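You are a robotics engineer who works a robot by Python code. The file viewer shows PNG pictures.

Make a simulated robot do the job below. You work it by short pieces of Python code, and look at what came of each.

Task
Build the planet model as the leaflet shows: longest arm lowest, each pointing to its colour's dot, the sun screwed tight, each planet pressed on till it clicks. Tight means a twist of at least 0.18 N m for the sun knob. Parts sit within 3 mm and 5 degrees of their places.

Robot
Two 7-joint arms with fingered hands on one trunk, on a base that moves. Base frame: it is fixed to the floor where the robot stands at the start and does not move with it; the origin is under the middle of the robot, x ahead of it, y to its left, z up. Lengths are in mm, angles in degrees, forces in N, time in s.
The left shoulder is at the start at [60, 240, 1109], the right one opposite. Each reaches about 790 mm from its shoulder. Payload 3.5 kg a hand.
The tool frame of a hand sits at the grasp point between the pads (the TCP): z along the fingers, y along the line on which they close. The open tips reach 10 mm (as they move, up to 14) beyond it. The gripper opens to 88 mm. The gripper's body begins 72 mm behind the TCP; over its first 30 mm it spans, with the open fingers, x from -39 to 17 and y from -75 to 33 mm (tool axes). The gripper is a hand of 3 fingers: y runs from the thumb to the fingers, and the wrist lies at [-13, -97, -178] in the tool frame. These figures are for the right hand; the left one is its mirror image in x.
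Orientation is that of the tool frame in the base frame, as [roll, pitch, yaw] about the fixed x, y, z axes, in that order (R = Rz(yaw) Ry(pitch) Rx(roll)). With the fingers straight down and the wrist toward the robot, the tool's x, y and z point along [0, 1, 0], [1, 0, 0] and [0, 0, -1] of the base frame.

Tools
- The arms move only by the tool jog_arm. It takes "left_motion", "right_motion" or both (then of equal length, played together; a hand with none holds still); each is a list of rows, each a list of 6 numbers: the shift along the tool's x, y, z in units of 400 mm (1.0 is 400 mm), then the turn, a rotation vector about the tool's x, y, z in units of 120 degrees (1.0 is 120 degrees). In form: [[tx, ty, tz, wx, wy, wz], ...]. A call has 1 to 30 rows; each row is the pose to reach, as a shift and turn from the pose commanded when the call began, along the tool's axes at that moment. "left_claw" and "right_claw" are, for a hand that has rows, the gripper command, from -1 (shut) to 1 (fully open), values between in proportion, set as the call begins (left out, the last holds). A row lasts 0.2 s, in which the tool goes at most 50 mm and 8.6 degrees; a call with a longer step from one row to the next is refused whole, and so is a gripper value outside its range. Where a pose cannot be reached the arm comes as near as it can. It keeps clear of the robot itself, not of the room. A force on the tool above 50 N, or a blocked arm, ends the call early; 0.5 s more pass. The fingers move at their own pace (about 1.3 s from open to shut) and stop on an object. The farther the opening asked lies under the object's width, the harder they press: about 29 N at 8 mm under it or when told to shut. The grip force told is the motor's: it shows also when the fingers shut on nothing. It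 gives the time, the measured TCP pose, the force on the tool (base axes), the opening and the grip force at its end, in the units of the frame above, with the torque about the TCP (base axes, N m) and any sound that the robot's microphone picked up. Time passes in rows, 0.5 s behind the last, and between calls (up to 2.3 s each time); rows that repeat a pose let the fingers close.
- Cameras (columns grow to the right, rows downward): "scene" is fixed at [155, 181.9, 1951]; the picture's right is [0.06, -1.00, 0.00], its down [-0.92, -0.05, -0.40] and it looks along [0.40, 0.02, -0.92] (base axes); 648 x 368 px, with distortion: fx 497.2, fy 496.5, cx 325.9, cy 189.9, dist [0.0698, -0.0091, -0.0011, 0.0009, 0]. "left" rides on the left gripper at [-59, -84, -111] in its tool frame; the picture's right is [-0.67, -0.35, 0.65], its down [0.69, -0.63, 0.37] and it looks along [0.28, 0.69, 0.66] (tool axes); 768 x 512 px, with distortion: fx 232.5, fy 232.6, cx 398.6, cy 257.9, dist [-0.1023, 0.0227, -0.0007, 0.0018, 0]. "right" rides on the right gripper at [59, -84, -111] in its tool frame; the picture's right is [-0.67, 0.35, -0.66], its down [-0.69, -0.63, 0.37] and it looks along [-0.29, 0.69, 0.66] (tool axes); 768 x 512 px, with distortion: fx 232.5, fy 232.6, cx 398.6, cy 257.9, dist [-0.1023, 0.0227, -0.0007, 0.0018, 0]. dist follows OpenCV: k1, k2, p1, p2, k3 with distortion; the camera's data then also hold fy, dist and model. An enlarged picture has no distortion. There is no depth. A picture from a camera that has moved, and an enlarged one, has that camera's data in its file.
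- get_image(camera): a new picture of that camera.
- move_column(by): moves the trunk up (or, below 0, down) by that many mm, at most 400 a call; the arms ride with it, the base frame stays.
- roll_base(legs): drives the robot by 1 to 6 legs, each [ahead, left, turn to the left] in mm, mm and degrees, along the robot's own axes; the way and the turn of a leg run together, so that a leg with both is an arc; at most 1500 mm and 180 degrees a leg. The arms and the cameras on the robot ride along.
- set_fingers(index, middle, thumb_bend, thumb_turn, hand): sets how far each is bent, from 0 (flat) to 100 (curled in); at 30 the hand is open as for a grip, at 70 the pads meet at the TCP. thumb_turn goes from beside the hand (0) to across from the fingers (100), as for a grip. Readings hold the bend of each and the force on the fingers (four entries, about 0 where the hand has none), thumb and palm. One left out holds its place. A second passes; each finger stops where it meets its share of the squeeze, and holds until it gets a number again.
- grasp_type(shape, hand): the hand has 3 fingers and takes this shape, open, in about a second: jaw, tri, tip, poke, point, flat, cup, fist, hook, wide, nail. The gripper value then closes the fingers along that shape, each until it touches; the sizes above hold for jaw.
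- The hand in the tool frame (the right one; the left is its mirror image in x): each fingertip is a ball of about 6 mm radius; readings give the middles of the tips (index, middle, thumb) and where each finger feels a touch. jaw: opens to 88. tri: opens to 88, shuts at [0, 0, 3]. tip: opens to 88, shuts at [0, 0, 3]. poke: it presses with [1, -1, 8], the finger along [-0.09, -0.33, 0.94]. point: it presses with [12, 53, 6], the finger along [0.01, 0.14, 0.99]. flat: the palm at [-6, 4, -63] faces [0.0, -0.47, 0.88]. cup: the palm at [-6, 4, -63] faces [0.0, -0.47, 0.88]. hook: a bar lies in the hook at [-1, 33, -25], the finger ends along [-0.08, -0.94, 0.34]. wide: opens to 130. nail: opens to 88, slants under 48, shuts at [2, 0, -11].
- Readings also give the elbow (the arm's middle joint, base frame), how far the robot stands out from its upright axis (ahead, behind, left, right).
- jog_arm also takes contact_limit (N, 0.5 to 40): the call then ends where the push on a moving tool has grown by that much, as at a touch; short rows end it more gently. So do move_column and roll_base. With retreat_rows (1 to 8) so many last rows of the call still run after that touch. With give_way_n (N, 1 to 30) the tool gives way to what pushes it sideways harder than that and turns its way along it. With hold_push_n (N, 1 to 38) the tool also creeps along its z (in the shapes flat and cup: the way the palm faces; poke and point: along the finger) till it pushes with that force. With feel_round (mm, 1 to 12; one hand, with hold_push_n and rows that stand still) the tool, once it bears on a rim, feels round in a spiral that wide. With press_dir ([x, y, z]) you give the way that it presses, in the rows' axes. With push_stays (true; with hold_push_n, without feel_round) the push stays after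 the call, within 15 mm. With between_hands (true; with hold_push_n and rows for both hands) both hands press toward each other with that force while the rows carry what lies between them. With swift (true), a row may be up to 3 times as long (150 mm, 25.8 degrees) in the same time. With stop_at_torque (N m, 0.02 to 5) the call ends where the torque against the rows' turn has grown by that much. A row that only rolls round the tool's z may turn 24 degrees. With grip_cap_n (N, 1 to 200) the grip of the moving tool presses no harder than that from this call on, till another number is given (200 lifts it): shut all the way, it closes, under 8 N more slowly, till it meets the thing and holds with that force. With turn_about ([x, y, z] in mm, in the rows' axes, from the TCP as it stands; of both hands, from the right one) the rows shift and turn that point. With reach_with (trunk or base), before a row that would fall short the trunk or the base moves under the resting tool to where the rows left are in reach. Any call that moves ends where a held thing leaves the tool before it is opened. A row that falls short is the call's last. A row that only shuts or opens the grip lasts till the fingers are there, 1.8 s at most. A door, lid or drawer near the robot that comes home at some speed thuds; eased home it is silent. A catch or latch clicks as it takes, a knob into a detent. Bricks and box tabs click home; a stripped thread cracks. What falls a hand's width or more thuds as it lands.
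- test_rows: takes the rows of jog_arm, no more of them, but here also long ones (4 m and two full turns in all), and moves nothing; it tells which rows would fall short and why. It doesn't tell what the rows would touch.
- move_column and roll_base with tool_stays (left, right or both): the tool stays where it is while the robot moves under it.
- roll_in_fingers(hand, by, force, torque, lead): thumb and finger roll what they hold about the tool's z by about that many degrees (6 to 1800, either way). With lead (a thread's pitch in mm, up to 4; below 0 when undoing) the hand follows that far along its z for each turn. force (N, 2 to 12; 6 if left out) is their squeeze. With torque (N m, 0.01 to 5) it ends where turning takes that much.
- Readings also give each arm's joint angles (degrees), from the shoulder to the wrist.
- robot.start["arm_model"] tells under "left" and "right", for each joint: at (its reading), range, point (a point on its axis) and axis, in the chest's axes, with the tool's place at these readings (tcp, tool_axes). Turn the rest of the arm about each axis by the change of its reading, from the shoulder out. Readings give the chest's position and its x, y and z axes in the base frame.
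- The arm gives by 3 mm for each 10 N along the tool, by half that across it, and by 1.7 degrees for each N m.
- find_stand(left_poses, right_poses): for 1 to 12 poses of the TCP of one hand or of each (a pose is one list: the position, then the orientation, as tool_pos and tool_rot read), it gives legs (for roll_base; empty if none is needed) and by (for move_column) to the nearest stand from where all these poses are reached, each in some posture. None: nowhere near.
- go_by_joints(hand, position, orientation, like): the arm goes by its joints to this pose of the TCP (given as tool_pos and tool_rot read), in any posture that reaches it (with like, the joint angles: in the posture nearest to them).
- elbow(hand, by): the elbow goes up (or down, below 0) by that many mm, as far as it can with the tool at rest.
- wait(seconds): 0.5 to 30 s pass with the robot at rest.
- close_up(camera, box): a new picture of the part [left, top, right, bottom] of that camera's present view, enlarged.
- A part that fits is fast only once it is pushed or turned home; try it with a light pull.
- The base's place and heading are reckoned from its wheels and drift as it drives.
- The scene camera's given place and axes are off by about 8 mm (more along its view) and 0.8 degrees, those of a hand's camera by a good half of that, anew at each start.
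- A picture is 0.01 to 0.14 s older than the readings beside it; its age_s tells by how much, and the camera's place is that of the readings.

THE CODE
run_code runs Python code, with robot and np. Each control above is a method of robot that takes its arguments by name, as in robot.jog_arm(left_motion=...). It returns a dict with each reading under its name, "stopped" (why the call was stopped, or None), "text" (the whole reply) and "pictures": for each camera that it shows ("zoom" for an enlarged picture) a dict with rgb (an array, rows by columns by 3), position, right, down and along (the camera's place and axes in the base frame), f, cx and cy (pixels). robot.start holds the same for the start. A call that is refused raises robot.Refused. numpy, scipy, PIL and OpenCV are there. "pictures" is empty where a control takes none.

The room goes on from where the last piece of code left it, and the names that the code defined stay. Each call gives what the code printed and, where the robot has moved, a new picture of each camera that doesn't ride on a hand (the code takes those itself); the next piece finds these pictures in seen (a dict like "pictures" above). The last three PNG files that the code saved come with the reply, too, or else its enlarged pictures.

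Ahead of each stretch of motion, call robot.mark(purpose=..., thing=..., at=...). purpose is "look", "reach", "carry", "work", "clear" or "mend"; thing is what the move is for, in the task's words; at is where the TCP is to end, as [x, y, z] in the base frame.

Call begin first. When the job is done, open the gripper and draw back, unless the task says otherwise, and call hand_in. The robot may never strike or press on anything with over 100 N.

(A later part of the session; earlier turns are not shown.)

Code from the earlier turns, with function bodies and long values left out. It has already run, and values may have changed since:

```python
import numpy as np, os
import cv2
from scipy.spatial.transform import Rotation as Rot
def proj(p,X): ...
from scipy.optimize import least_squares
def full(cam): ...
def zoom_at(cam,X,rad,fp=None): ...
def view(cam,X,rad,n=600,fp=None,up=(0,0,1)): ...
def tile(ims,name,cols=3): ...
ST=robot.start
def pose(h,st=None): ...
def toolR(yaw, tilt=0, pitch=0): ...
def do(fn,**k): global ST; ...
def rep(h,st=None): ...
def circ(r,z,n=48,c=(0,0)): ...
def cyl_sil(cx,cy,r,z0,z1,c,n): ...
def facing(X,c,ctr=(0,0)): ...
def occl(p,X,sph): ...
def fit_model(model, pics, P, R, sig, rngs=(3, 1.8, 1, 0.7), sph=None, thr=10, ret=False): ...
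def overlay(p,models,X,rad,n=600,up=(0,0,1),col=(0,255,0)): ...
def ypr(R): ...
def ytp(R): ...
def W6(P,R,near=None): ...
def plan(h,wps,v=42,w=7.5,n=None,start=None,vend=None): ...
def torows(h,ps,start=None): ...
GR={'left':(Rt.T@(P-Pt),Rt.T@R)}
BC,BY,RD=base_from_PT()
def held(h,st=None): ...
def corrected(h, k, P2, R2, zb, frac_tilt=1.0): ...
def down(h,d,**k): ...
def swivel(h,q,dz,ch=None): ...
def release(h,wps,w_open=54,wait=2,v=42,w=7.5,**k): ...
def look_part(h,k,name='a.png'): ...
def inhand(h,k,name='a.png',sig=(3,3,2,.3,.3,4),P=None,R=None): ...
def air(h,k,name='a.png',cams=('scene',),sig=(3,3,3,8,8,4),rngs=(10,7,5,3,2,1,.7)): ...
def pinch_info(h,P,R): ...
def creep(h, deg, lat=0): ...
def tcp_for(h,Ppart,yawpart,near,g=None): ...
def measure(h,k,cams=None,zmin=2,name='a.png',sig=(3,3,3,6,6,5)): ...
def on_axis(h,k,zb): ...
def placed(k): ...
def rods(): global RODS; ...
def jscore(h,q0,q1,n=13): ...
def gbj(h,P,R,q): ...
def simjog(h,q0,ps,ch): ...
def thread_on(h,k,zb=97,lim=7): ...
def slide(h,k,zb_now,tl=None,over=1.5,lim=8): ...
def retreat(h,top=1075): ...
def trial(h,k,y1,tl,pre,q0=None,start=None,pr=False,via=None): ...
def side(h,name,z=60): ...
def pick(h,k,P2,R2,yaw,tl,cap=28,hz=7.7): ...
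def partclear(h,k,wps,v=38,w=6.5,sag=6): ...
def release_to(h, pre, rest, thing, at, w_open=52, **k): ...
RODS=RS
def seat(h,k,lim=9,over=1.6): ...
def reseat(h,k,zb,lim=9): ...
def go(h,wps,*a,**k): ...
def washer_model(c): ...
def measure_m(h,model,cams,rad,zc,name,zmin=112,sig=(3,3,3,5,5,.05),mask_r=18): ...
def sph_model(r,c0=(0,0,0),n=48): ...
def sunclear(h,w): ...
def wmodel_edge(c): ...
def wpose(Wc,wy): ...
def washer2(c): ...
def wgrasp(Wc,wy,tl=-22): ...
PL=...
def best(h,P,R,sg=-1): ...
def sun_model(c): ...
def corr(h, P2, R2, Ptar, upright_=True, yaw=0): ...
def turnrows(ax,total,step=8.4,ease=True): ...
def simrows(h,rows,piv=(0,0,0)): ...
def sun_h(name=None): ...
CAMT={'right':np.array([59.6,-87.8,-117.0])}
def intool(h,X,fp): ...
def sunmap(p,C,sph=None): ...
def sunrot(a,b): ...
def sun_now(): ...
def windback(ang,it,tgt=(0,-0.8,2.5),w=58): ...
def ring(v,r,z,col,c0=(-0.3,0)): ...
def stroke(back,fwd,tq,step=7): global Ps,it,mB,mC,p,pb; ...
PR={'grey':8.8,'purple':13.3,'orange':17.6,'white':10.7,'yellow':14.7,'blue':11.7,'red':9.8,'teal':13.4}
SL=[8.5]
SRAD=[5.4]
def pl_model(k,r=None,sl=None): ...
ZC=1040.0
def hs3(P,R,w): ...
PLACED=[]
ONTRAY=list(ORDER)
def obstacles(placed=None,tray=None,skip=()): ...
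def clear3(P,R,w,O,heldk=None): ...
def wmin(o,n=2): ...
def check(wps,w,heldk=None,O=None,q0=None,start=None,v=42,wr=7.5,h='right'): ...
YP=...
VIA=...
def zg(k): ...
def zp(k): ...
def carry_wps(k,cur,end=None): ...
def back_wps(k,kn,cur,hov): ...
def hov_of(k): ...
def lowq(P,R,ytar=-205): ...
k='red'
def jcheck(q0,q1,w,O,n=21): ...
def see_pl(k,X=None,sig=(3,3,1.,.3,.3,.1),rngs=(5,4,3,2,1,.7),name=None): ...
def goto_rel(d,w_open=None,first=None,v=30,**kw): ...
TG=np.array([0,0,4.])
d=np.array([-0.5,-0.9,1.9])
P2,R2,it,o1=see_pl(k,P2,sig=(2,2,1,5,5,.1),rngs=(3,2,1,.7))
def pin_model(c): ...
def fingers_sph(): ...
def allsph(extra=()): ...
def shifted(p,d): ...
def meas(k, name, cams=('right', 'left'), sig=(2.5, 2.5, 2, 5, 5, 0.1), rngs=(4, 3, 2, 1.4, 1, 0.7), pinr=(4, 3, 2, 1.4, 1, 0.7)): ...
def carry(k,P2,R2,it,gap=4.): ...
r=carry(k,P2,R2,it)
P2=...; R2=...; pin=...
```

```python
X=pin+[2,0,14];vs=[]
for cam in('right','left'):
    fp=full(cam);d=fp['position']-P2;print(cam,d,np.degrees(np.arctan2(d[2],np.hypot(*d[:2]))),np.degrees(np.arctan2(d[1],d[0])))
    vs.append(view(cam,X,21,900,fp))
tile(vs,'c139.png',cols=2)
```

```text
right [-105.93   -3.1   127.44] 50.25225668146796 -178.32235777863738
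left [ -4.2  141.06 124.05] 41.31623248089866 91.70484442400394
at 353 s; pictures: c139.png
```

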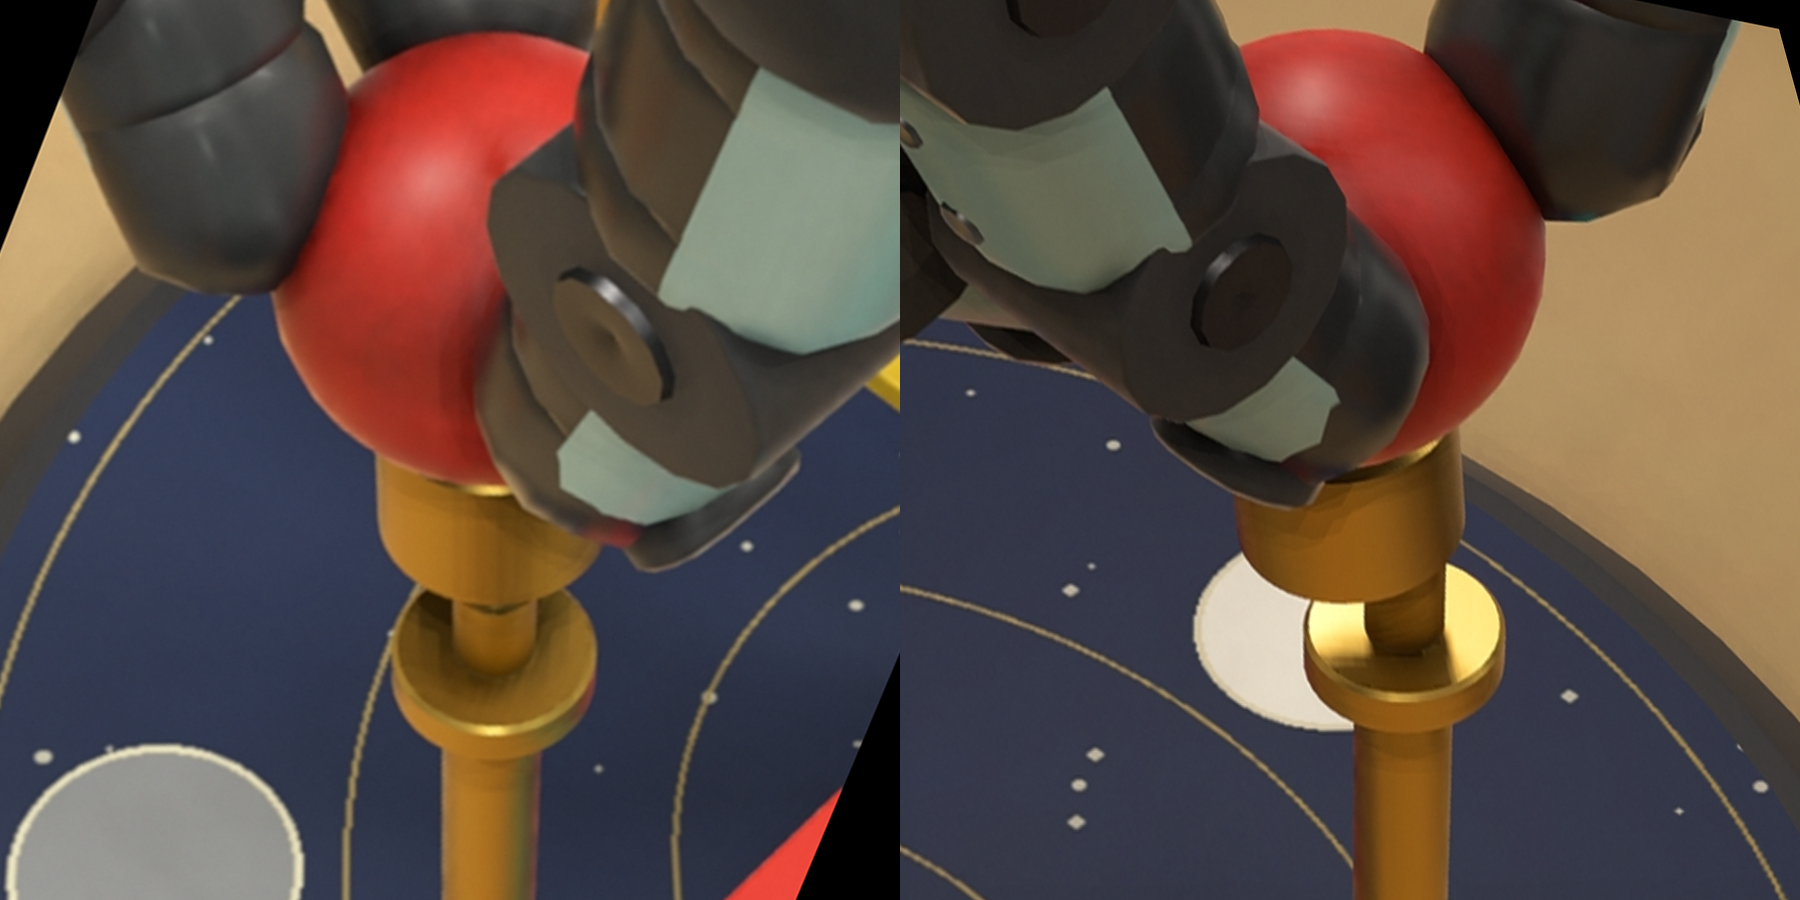

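```python
PR.update({'grey':8.95,'purple':13.45,'orange':17.9,'white':10.95,'yellow':14.9,'blue':11.95,'red':9.95,'teal':13.45});SL[0]=8.0;SRAD[0]=5.42
P2,R2,pin,H=meas(k,'c140a.png',rngs=(2,1.4,1,.7))
e=corr('right',P2,R2,np.r_[pin[:2],P2[2]+0.3]);print(e-W6(*pose('right')))
r=go('right',[e],v=6,w=3);rep('right')
P2,R2,pin,H=meas(k,'c140b.png',rngs=(2.5,2,1.4,1,.7))
```

```text
right pin d [ 1.17 -2.13  0.28] [(40, 32)]
  left pin d [-0.61 -1.61  0.18] [(44, 43)]
red socket off [2.42 0.39] above collar 6.63 centre off [ 3.83 -0.22] tilt [ 4.47 -1.93] [(21, 11), (32, 19)] sd [0.08 0.17 0.13 0.75 0.43]
  in tool [-4.67  0.96  7.32]
[-4.39  0.46 -0.1  -0.06 -4.15 -2.56]
right t 353.9 pos [505.0, 266.0, 1072.3] rot [178.3, 3.5, 124.8] F [-0.1, 0.2, 0.0] T [0.02, -0.03, -0.02] w 7.7 gf 10.5 ff [7.8, 10.2, 0.0, 0.0, 9.7, 0.0]
   tips [[5.9, 8.5, 3.2], [-8.2, 11.6, 4.3], [-0.8, -12.4, 2.1]] q [71.4, 12.9, -48.1, 104.0, 77.3, -118.6, 86.1] elbow [402.2, -50.9, 1124.0] chest [63.3, 165.3, 1219.7]
   extra {'right_touch': [[4.1, 6.3, 4.0], [-6.7, 8.1, 4.8], [-1.6, -8.1, 3.0]], "right joints allow a turn about the tool's z of": [70.0, -140.0]}
  right pin d [ 0.53 -2.9   0.23] [(37, 30)]
  left pin d [-1.83 -1.7   0.14] [(46, 44)]
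red socket off [-0.31 -0.56] above collar 6.52 centre off [ 1.35 -0.62] tilt [ 5.29 -0.19] [(23, 22), (17, 13)] sd [0.09 0.13 0.12 0.63 0.74]
  in tool [-4.85 -0.15  7.99]
at 354 s; pictures: scene, c140a.png, c140b.png
```

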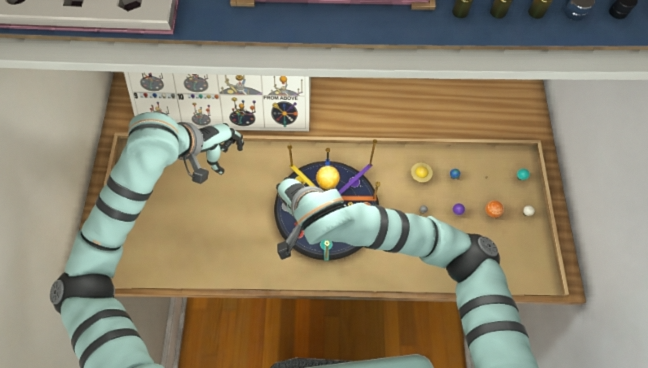

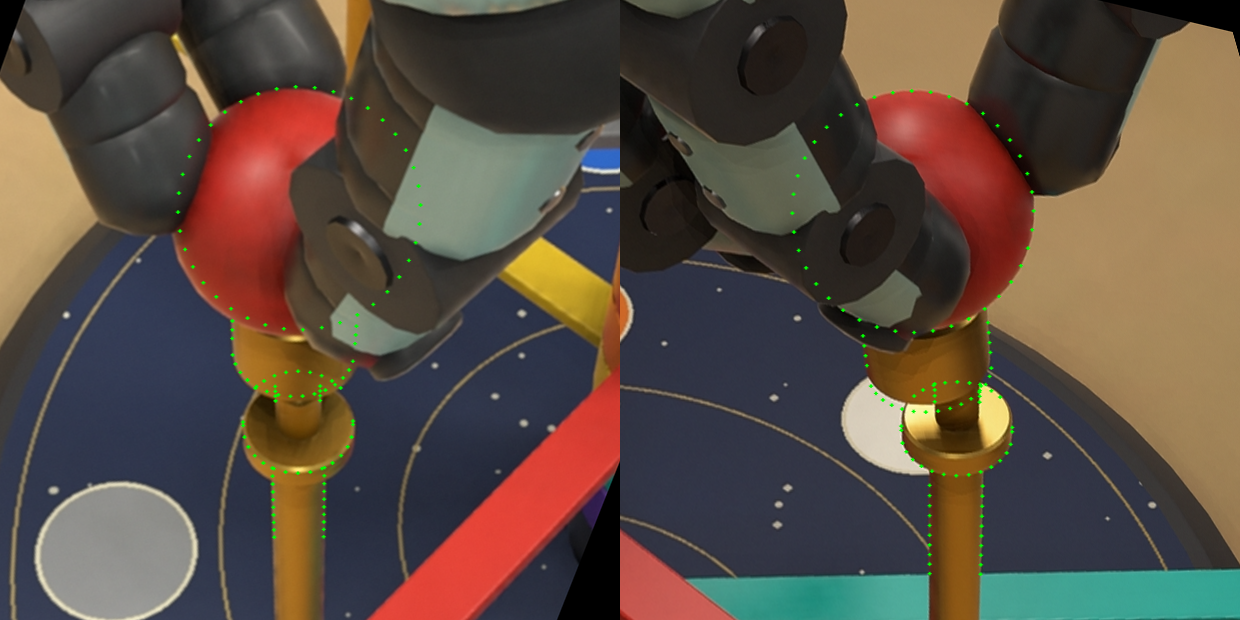

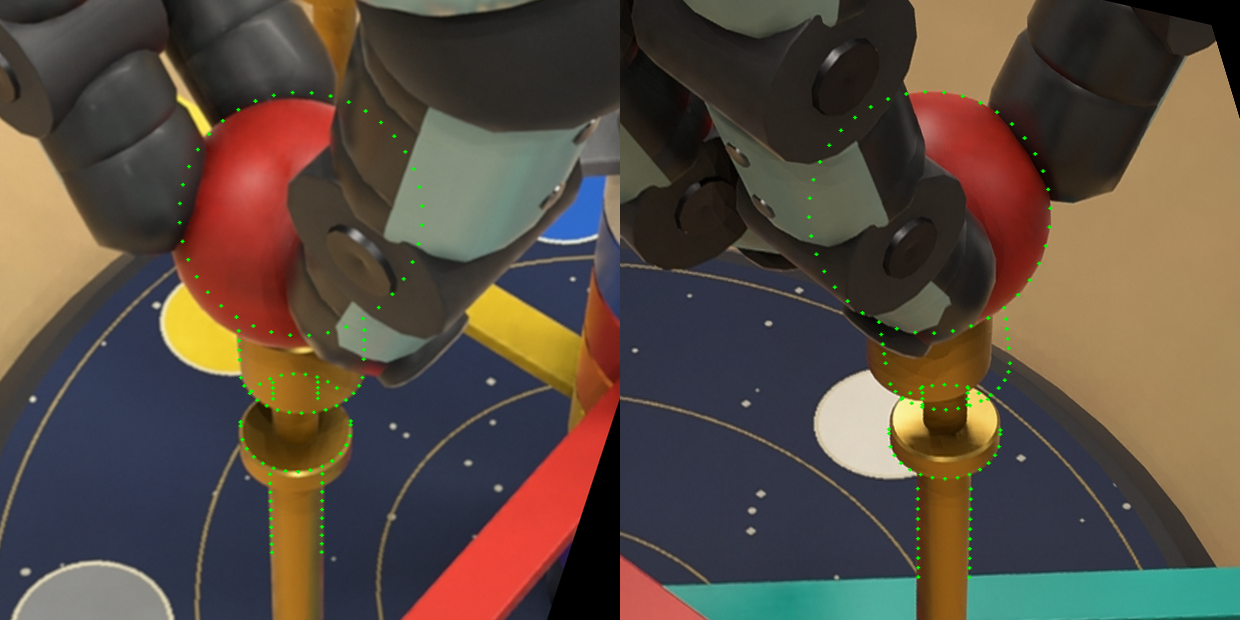

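```python
def pin_model(c):
    E=[];X,T=circ(4.9,-.1,28);f=facing(X,c);E.append((X[f<-.1],T[f<-.1],.5))
    X,T=circ(4.75,-.05,28);f=facing(X,c);E.append((X[f>.3],T[f>.3],.4))
    X,T=circ(4.95,-1.95,28);f=facing(X,c);E.append((X[f>.05],T[f>.05],1.))
    E+=cyl_sil(0,0,5,-1.5,-.4,c,2);E+=cyl_sil(0,0,2.45,-22,-9,c,10);E+=cyl_sil(0,0,2,1,4,c,3);return E
def sock_model(c):
    E=cyl_sil(0,0,SRAD[0],.8,5,c,5);X,T=circ(SRAD[0],.3,40);f=facing(X,c);E.append((X[f>.05],T[f>.05],1.));return E
def locate(model,p,P,R,sph,rng=4.,cap=45,prior=0.02):
    # 2-D search across the line of sight; returns the shifted place and a score
    if '_g' not in p:
        f=cv2.GaussianBlur(np.asarray(p['rgb']).astype(np.float32),(0,0),1.2);p['_g']=(cv2.Sobel(f,cv2.CV_32F,1,0)/8,cv2.Sobel(f,cv2.CV_32F,0,1)/8)
    E=model(R.T@(p['position']-P));X=P+np.concatenate([e[0] for e in E])@R.T;T=np.concatenate([e[1] for e in E])@R.T;w=np.concatenate([np.full(len(e[0]),e[2]) for e in E])
    ok=~occl(p,X,sph);X,T,w=X[ok],T[ok],w[ok]
    if len(X)<6: return P,0,0
    uv=proj(p,X);t=proj(p,X+.2*T)-uv;t/=np.linalg.norm(t,axis=1)[:,None];n=np.c_[-t[:,1],t[:,0]]
    L=P-p['position'];L/=np.linalg.norm(L);a=np.cross(L,[0,0,1.]);a/=np.linalg.norm(a);b=np.cross(a,L);u0=proj(p,P[None])[0];Ja=proj(p,(P+a)[None])[0]-u0;Jb=proj(p,(P+b)[None])[0]-u0;sc=np.linalg.norm(Ja)
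    def score(S):
        U=(uv[None]+(S[:,:1]*Ja+S[:,1:]*Jb)[:,None]).astype(np.float32)
        gx=cv2.remap(p['_g'][0],U[...,0],U[...,1],cv2.INTER_LINEAR);gy=cv2.remap(p['_g'][1],U[...,0],U[...,1],cv2.INTER_LINEAR)
        gn=np.linalg.norm(gx*n[None,:,:1]+gy*n[None,:,1:],axis=2)*sc*.3;gt=np.linalg.norm(gx*t[None,:,:1]+gy*t[None,:,1:],axis=2)*sc*.3
        return (np.tanh(np.maximum(0,gn-1.5*gt)/cap)*w).sum(1)/w.sum()
    g=np.arange(-rng,rng+.01,.125);S=np.stack(np.meshgrid(g,g),-1).reshape(-1,2);s=score(S)-prior*(S**2).sum(1)/rng**2*3;S0=S[s.argmax()]
    g=np.arange(-.15,.151,.03);S=S0+np.stack(np.meshgrid(g,g),-1).reshape(-1,2);s=score(S);S0=S[s.argmax()]
    return P+S0[0]*a+S0[1]*b,round(float(s.max()),2),len(X)
def meas(k,name,cams=('right','left'),rng=4.5,prior_sd=3.):
    P,R=held('right');pin=np.r_[RODS[k][:2],ZC];H=PR[k]+SL[0];X=(P+pin)/2;rad=max(20,np.linalg.norm(P-pin)/2+PR[k]+4);ov=[];obs=[];B=P-R@[0,0,H]
    for cam in cams:
        fp=full(cam);p=zoom_at(cam,X,rad+4,fp);sp=allsph();C=P
        if k!='yellow' or True: C,sC,nC=locate(sph_model(PR[k],n=64),p,P,R,allsph(RINGOCC(P,R) if k=='yellow' else ()),rng)
        B1=B+(C-P);ex=[(C,PR[k]+.4)]+(RINGOCC(C,R) if k=='yellow' else [])
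        Bm,sB,nB=locate(sock_model,p,B1,R,allsph(ex),2.5 if sC>.2 else rng)
        Pp,sP,nP=locate(pin_model,p,pin,np.eye(3),allsph(ex+[(Bm+R@[0,0,z],5.8) for z in(1.5,5)]),rng)
        print(' ',cam,'scores sphere',sC,nC,'socket',sB,nB,'pin',sP,nP,'pin d',(Pp-pin).round(1))
        d=pin-Pp;obs.append((p['position']+d,C+d,sC*min(1,nC/16),Bm+d,sB*min(1,nB/10)))
        if cam==cams[0]: d0=d
        ov.append(overlay(p,[(sph_model(PR[k]),C,R),(sock_model,Bm,R),(pin_model,Pp,np.eye(3))],X,rad,620))
    def unpack(x): R2=Rot.from_rotvec([x[3],x[4],0]).as_matrix()@R;return x[:3],R2
    def res(x,raw=False):
        C,R2=unpack(x);Bq=C-R2@[0,0,H];o=[]
        for O_,Cm,wc,Bm,wb in obs:
            for Y,Ym,w in((C,Cm,wc),(Bq,Bm,wb)):
                L=Ym-O_;L/=np.linalg.norm(L);a=np.cross(L,[0,0,1.]);a/=np.linalg.norm(a);b=np.cross(a,L);e=Y-Ym
                o+=[e@a*(1 if raw else min(1,w*2)/.15),e@b*(1 if raw else min(1,w*2)/.35)]
        return np.array(o) if raw else np.r_[o,(C-P-d0)/prior_sd,x[3:]/np.radians(6)]
    f=least_squares(res,np.r_[P+d0,0,0],x_scale=[1,1,1,.05,.05]);P2,R2=unpack(f.x);B=P2-R2@[0,0,H]
    print(k,'socket off',(B-pin)[:2].round(2),'above collar',round(B[2]-ZC,2),'centre off',(P2-pin)[:2].round(2),'tilt',np.degrees(R2[:2,2]).round(1),'resid',res(f.x,True).round(1))
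    Pt,Rt=pose('right');GR['right']=(Rt.T@(P2-d0-Pt),Rt.T@R2);print('  in tool',GR['right'][0]);tile(ov,name)
    return P2,R2,pin,H
def RINGOCC(P,R): return [(P+R@[q*np.cos(t),q*np.sin(t),0],3.5) for q,n in((17,22),(22,28)) for t in np.arange(n)*2*np.pi/n]
Pt,Rt=pose('right');GR['right']=(np.array([-2.5,0.3,6.5]),Rt.T@np.eye(3))
P2,R2,pin,H=meas(k,'c141.png')
```

```text
right scores sphere 0.78 18 socket 0.67 22 pin 0.6 54 pin d [-1.  -2.8 -0.8]
  left scores sphere 0.6 30 socket 0.69 24 pin 0.62 59 pin d [-1.7 -0.9  0.9]
red socket off [ 1.37 -0.65] above collar 7.55 centre off [1.34 0.21] tilt [-0.1  2.8] resid [-0.  -0.4 -0.  -0.1 -0.1  0.3 -0.   0.1]
  in tool [-3.18 -0.86  7.79]
at 354 s; pictures: c141.png
```

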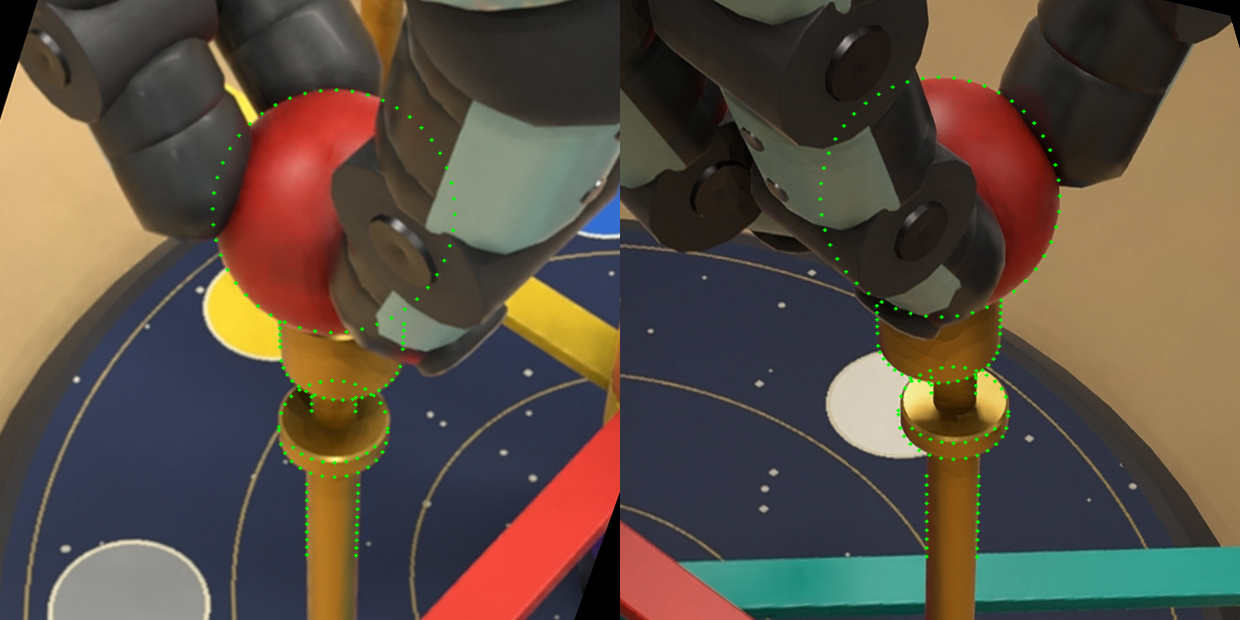

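```python
def align(P2,R2,pin,H,dz,ftilt=1.):
    # TCP pose that puts the socket's mouth on the pin's axis, dz lower
    Pt,Rt=pose('right');Ph,Rh=held('right');B=P2-R2@[0,0,H];Bh=Ph-Rh@[0,0,H];Rd=Rot.from_rotvec(ftilt*np.cross(R2[:,2],[0,0,1.])).as_matrix()
    return W6(Bh+np.r_[(pin-B)[:2],-dz]+Rd@(Pt-Bh),Rd@Rt,ytp(Rt)[0])
def rows_to(wps): return torows('right',[(w[:3],toolR(*w[3:])) for w in wps])
def sounds(r): return [l for l in r['text'].split('\n') if not l.startswith(('left','right','chest','clock','trunk','robot x','stands'))]
e=align(P2,R2,pin,H,0,0.6)
rows=rows_to([e,e]+[e-[0,0,z,0,0,0] for z in(1,2,3.5,5,6.5,8)])
robot.mark(purpose='work',thing='red planet: press on till it clicks',at=[float(x) for x in e[:3]-[0,0,7.5]])
r=do('jog_arm',right_motion=rows,contact_limit=4);rep('right');print(sounds(r))
P2,R2,pin,H=meas(k,'c142.png')
```

```text
right t 356.0 pos [503.1, 266.3, 1065.1] rot [177.1, 2.1, 124.9] F [0.5, 0.1, 1.3] T [0.0, -0.01, -0.03] w 9.0 gf 11.4 ff [7.3, 10.8, 0.0, 0.1, 10.5, 0.0]
   tips [[7.4, 8.5, 3.0], [-8.2, 11.6, 4.3], [0.1, -12.5, 1.5]] q [69.4, 13.3, -48.3, 105.2, 74.4, -116.1, 85.1] elbow [396.7, -55.1, 1111.6] chest [63.1, 165.1, 1219.7]
   extra {'right_touch': [[3.3, 5.5, 3.6], [-5.7, 7.8, 4.8], [-1.2, -8.1, 4.5]], "right joints allow a turn about the tool's z of": [50.0, -140.0], 'heard': 'snap'}
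['heard: snap']
  right scores sphere 0.63 21 socket 0.6 20 pin 0.75 17 pin d [-1.6 -0.6 -1.4]
  left scores sphere 0.96 16 socket 0.56 24 pin 0.65 43 pin d [-1.4 -0.3  0.3]
red socket off [-0.4  0.1] above collar 0.96 centre off [-0.19  0.41] tilt [0.6 1. ] resid [-0.  -0.8  0.   0.7 -0.1  0.2  0.1 -0.1]
  in tool [-1.53 -0.06  7.66]
at 356 s; pictures: scene, c142.png
```

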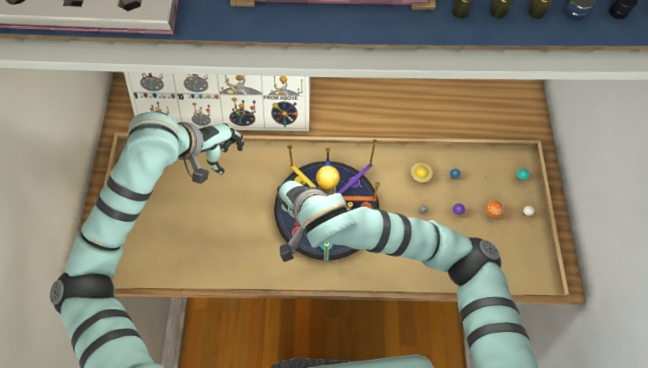

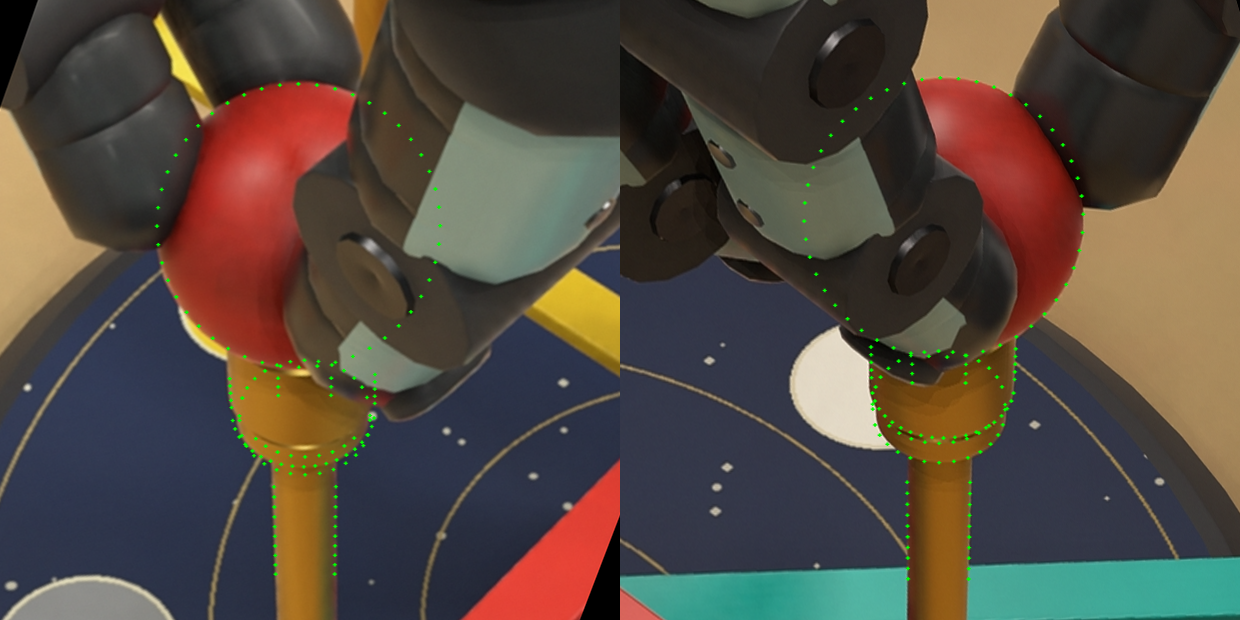

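```python
def zrows(zs):
    Pt,Rt=pose('right');d=Rt.T@[0,0,1.];return [list(d*z/400)+[0,0,0] for z in zs]
r=do('jog_arm',right_motion=zrows([-0.8,-0.8,0.6,1.6,1.6,1.6,1.6]));rep('right');print(sounds(r))
def seat_view(k,name):
    X=np.r_[RODS[k][:2],ZC+5];tile([view('right',X,16,520),view('left',X,16,520)],name)
seat_view(k,'c143.png')
```

```text
right t 357.6 pos [503.3, 265.9, 1065.6] rot [177.2, 2.1, 125.0] F [1.0, -1.9, -0.2] T [0.0, -0.01, 0.0] w 10.2 gf 11.1 ff [6.2, 10.0, 0.1, 0.1, 9.0, 0.0]
   tips [[7.4, 8.5, 3.0], [-7.8, 11.2, 2.7], [-0.2, -11.7, 2.1]] q [69.5, 13.3, -48.3, 105.3, 74.6, -116.2, 85.3] elbow [396.7, -55.1, 1111.6] chest [63.6, 165.0, 1219.7]
   extra {'left_mean force': [-0.02, 0.47, 0.31], 'right_mean force': [0.87, -0.95, -1.2], 'right_touch': [[4.4, 5.8, 4.6], [-5.0, 8.7, 4.9], [-2.1, -8.4, 2.9]], "right joints allow a turn about the tool's z of": [50.0, -140.0]}
[]
at 358 s; pictures: scene, c143.png
```

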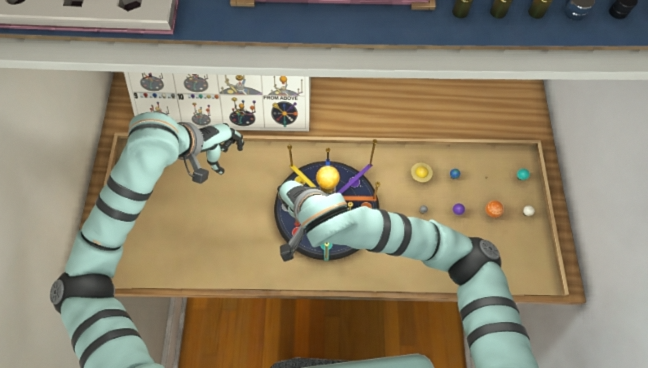

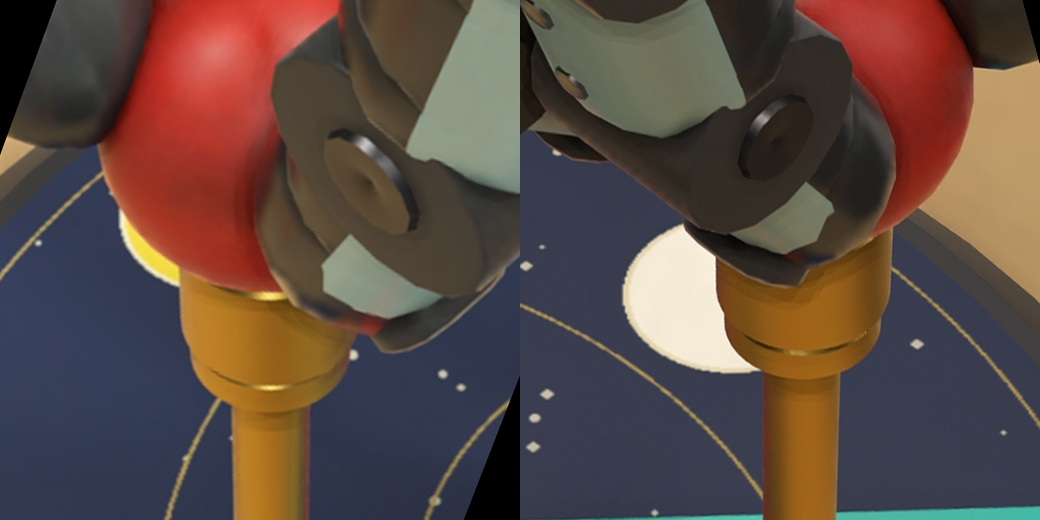

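```python
def wopen(k): return 2*PR[k]+13 if k!='yellow' else 64
def back(k,kn,wps=None,run=True):
    if k not in PLACED: PLACED.append(k)
    Pt,Rt=pose('right');cur=W6(Pt,Rt);hv=hov_of(kn);w=max(wopen(k),wopen(kn))
    wps=wps or back_wps(k,kn,cur,hv);q,ep,d=check(wps,w,None,obstacles(skip=('r'+k,)));print(d)
    if not run: return q,ep
    assert d['arm']>22 and d['jm']>8 and d['obs'][0][1]>3
    ps=plan('right',wps,42,7.5);n=next(i for i,(P,R) in enumerate(ps) if P[2]>Pt[2]+PR[k]+14)
    robot.mark(purpose='reach',thing=kn+' planet (after letting go of the '+k+' one)',at=[float(PL[kn][0]),float(PL[kn][1]),float(zg(kn))])
    r=release('right',wps,w_open=w,wait=2);rep('right');print(sounds(r));return r
r=back('red','blue');k='blue'
P2,R2,it,o1=see_pl(k,sig=(3,3,1.5,.3,.3,.1))
tile([o1,view('left',np.r_[RODS['red'][:2],1050],25,520)],'c144.png')
```

```text
{'n': 15, 'arm': 49, 'jm': 21, 'hand': 107, 'J6': 85, 'body': 274, 'obs': [('pred', 9), ('tblue', 24), ('sun', 32)], 'E': [322, -215, 1051], 'q': [43, 36, -16, 80, 69, -86, 26]}
right t 363.3 pos [672.5, -88.0, 949.0] rot [-179.9, -0.2, 109.9] F [0.5, -0.4, 0.4] T [0.0, -0.02, -0.01] w 37.1 gf 0.0 ff [0.1, 0.0, 0.0, 0.0, 0.0, 0.0]
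   tips [[6.7, 24.4, 2.7], [-7.4, 24.9, 3.1], [0.0, -25.0, 2.2]] q [43.0, 36.6, -16.6, 81.9, 69.5, -86.2, 27.4] elbow [319.2, -219.4, 1053.5] chest [63.7, 163.6, 1219.0]
   extra {"right joints allow a turn about the tool's z of": [130.0, -70.0]}
[]
blue [676.51 -90.09 907.26] tilt [ 0.05 -0.03] [(51, 48)] sd [0.34 0.1  0.51] in tool [-1.49  2.93 39.88] cam [  57.22  -87.7  -115.11]
at 363 s; pictures: scene, c144.png
```

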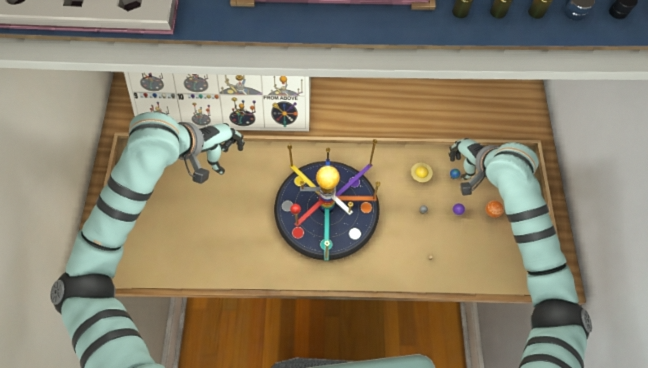

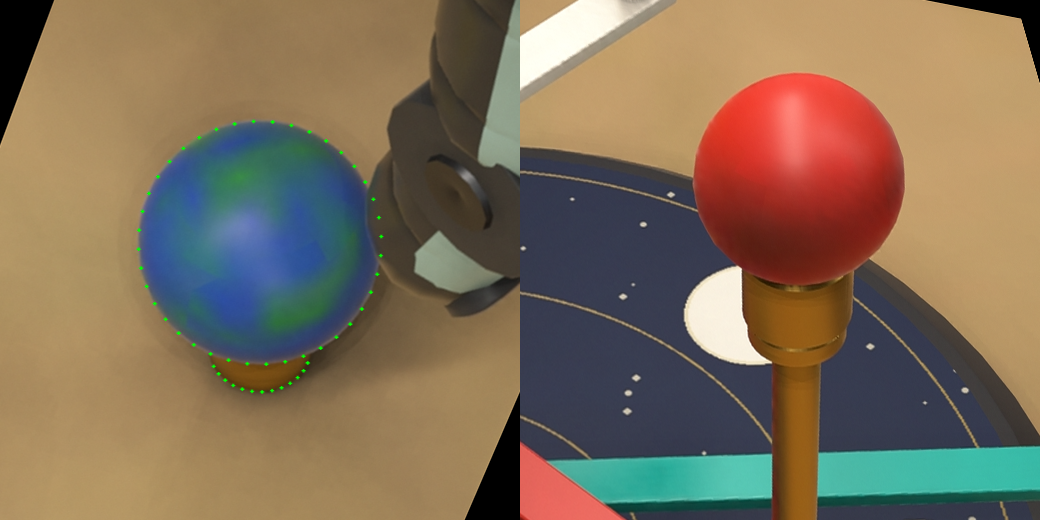

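```python
TG=np.array([0,0,3.6])
def pick(k,name,cap=14):
    global P2,R2,it
    r=goto_rel(it-TG,w_open=wopen(k) if abs(ST['right_gripper_width']-wopen(k))>4 else None,v=20)
    P2,R2,it,o1=see_pl(k,P2,sig=(3,3,1.5,.3,.3,.1),rngs=(3,2,1,.7));d=it-TG;print('centre by',d);assert np.linalg.norm(d)<4.5
    r=do('jog_arm',right_motion=[list(d/400)+[0,0,0]]*5,right_claw=-1,grip_cap_n=cap);rep('right')
    P2,R2,it,o2=see_pl(k,P2,sig=(2,2,1,3,3,.1),rngs=(3,2,1,.7));tile([o1,o2],name);return r
r=pick(k,'c145.png')
```

```text
blue [675.96 -89.38 908.75] tilt [ 0.09 -0.09] [(55, 54)] sd [0.34 0.1  0.41] in tool [0.94 0.33 3.45] cam [  58.62  -87.71 -117.55]
centre by [ 0.94  0.33 -0.15]
right t 366.3 pos [676.0, -89.3, 912.0] rot [-179.9, -0.2, 109.9] F [0.0, 0.1, -0.2] T [-0.01, 0.01, -0.04] w 17.9 gf 14.1 ff [5.1, 7.4, 0.1, 0.0, 12.6, 0.1]
   tips [[7.8, 15.3, 2.6], [-7.4, 14.3, 3.4], [1.2, -13.8, 1.9]] q [41.4, 34.6, -17.7, 77.8, 65.8, -80.0, 22.9] elbow [310.4, -213.9, 1042.2] chest [63.6, 163.5, 1218.9]
   extra {'left_mean force': [-0.22, 0.01, 0.2], 'right_mean force': [0.05, -0.08, 0.72], 'right_touch': [[6.1, 10.7, 3.9], [-4.5, 10.6, 3.9], [-0.5, -10.4, 3.0]], "right joints allow a turn about the tool's z of": [120.0, -60.0]}
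blue [677.05 -89.8  909.4 ] tilt [4.36 1.85] [(46, 43)] sd [0.54 0.11 0.57] in tool [0.06 1.29 2.75] cam [  58.3   -88.37 -117.1 ]
at 366 s; pictures: scene, c145.png
```

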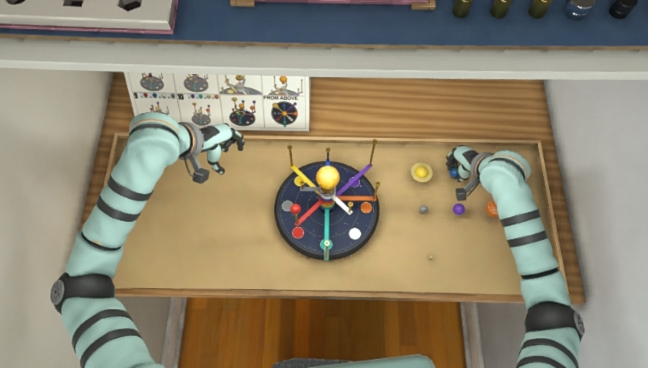

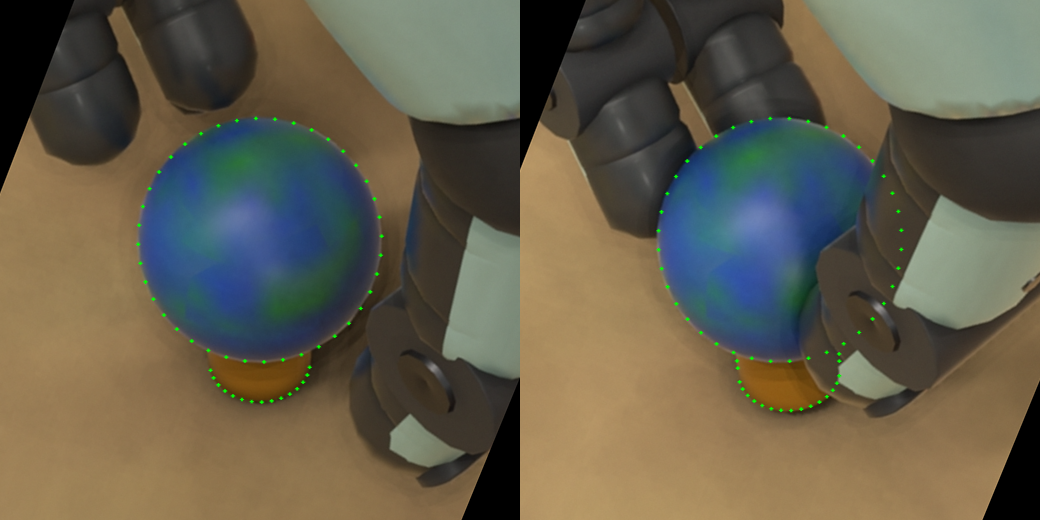

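```python
VIA['blue']=[[660,20,1055],[652,120,1095]]
r=carry(k,P2,R2,it+[0,0,1.],gap=3.5)
if r['stopped'] is None: P2,R2,pin,H=meas(k,'c146.png')
```

```text
[ 649.77  206.16 1073.58   44.96    0.45   -4.63] {'n': 12, 'arm': 45, 'jm': 36, 'hand': 71, 'J6': 80, 'body': 280, 'obs': [('rpurple', 27), ('sun', 30), ('tyellow', 34)], 'E': [402, -69, 1118], 'q': [69, 14, -29, 75, 73, -93, 34]}
right t 369.8 pos [650.0, 206.0, 1072.1] rot [175.5, -0.3, 134.9] F [0.3, 0.4, -0.2] T [-0.01, 0.05, -0.02] w 17.9 gf 14.0 ff [6.1, 7.1, 0.0, 0.1, 11.3, 0.1]
   tips [[7.1, 14.8, 2.7], [-6.9, 12.3, 3.8], [1.2, -13.8, 1.9]] q [68.3, 14.2, -29.3, 76.9, 73.6, -94.2, 34.3] elbow [401.8, -68.4, 1119.9] chest [64.0, 165.4, 1219.8]
   extra {'right_touch': [[5.7, 10.4, 4.1], [-5.3, 10.5, 3.6], [0.4, -10.0, 3.9]], "right joints allow a turn about the tool's z of": [110.0, -60.0]}
  right scores sphere 0.7 35 socket 0.24 19 pin 0.42 48 pin d [0.2 0.6 0.2]
  left scores sphere 0.72 39 socket 0.3 29 pin 0.37 60 pin d [-0.3 -1.5  1.7]
blue socket off [0.15 0.8 ] above collar 5.42 centre off [0.18 0.21] tilt [ 0.1 -1.7] resid [-0.  -0.3 -0.   0.1 -0.   0.2  0.   0.1]
  in tool [0.67 1.82 6.67]
at 370 s; pictures: scene, c146.png
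```

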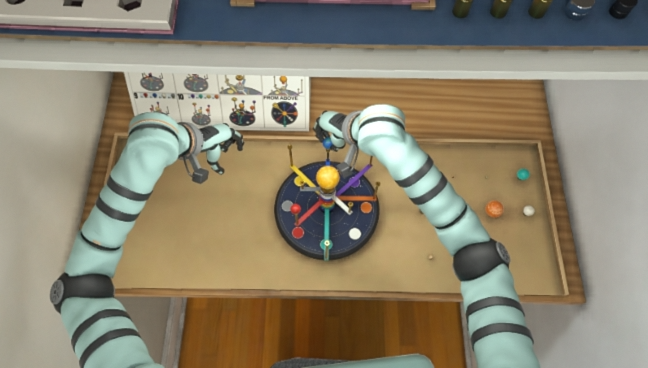

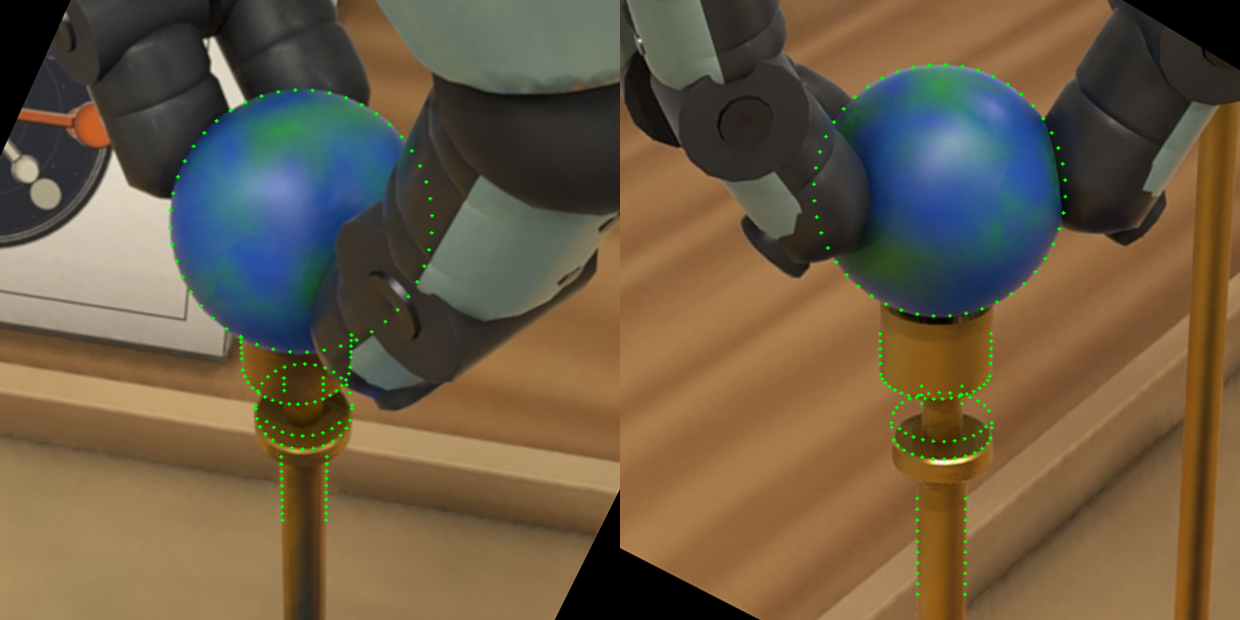

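```python
def pin_model(c):
    E=[];X,T=circ(4.9,-.1,40);f=facing(X,c);E.append((X[f<-.05],T[f<-.05],1.))
    X,T=circ(4.65,0,40);f=facing(X,c);E.append((X[f>.15],T[f>.15],.8))
    X,T=circ(4.95,-1.95,40);f=facing(X,c);E.append((X[f>.05],T[f>.05],1.))
    E+=cyl_sil(0,0,5,-1.7,-.3,c,4);E+=cyl_sil(0,0,2.45,-22,-9,c,10);E+=cyl_sil(0,0,2,.5,4,c,4);return E
locate.__defaults__=(4.,18,0.02)
P2,R2,pin,H=meas(k,'c147.png')
```

```text
right scores sphere 0.9 33 socket 0.55 19 pin 0.72 66 pin d [-1.3  0.3 -0.9]
  left scores sphere 0.92 41 socket 0.66 29 pin 0.6 80 pin d [-0.9 -0.6 -0.1]
blue socket off [0.19 0.87] above collar 7.78 centre off [0.07 0.32] tilt [-0.3 -1.6] resid [ 0.  -0.5 -0.  -0.1 -0.1  0.2 -0.   0.3]
  in tool [1.59 0.68 5.4 ]
at 370 s; pictures: c147.png
```

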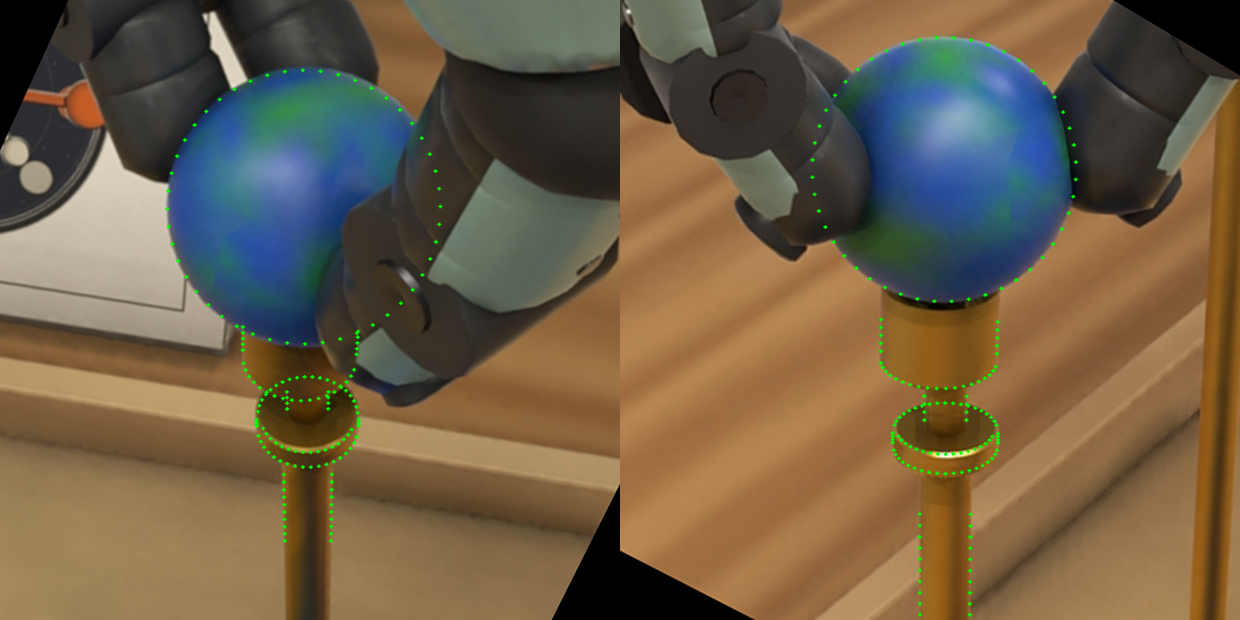

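```python
def press(k,P2,R2,pin,H,name,lim=6,ft=.6):
    h=(P2-R2@[0,0,H])[2]-ZC;e=align(P2,R2,pin,H,0,ft);e1=align(P2,R2,pin,H,max(0,h-7.6),ft);tot=h+0.9;z0=max(0,h-7.6)
    rows=rows_to([e1,e1]+[e-[0,0,z0+(tot-z0)*s,0,0,0] for s in(.12,.26,.44,.63,.82,1)])
    robot.mark(purpose='work',thing=k+' planet: press on till it clicks',at=[float(x) for x in e[:3]-[0,0,h]])
    r=do('jog_arm',right_motion=rows,contact_limit=lim);rep('right');print(sounds(r));seat_view(k,name);return r
r=press(k,P2,R2,pin,H,'c148.png')
```

```text
right t 371.9 pos [649.1, 206.1, 1063.5] rot [176.3, 0.4, 135.0] F [0.5, -0.1, 2.5] T [0.0, 0.04, 0.02] w 17.1 gf 13.8 ff [6.0, 6.9, 0.0, 0.1, 11.8, 0.0]
   tips [[7.1, 14.8, 2.7], [-7.6, 13.2, 2.9], [1.2, -13.8, 1.9]] q [68.1, 14.0, -30.0, 76.5, 72.9, -94.0, 34.0] elbow [400.2, -69.1, 1112.2] chest [63.8, 165.4, 1219.9]
   extra {'right_touch': [[4.4, 11.2, 4.7], [-5.9, 10.4, 4.0], [0.9, -9.9, 2.9]], "right joints allow a turn about the tool's z of": [110.0, -60.0], 'heard': 'snap'}
['heard: snap']
at 372 s; pictures: scene, c148.png
```

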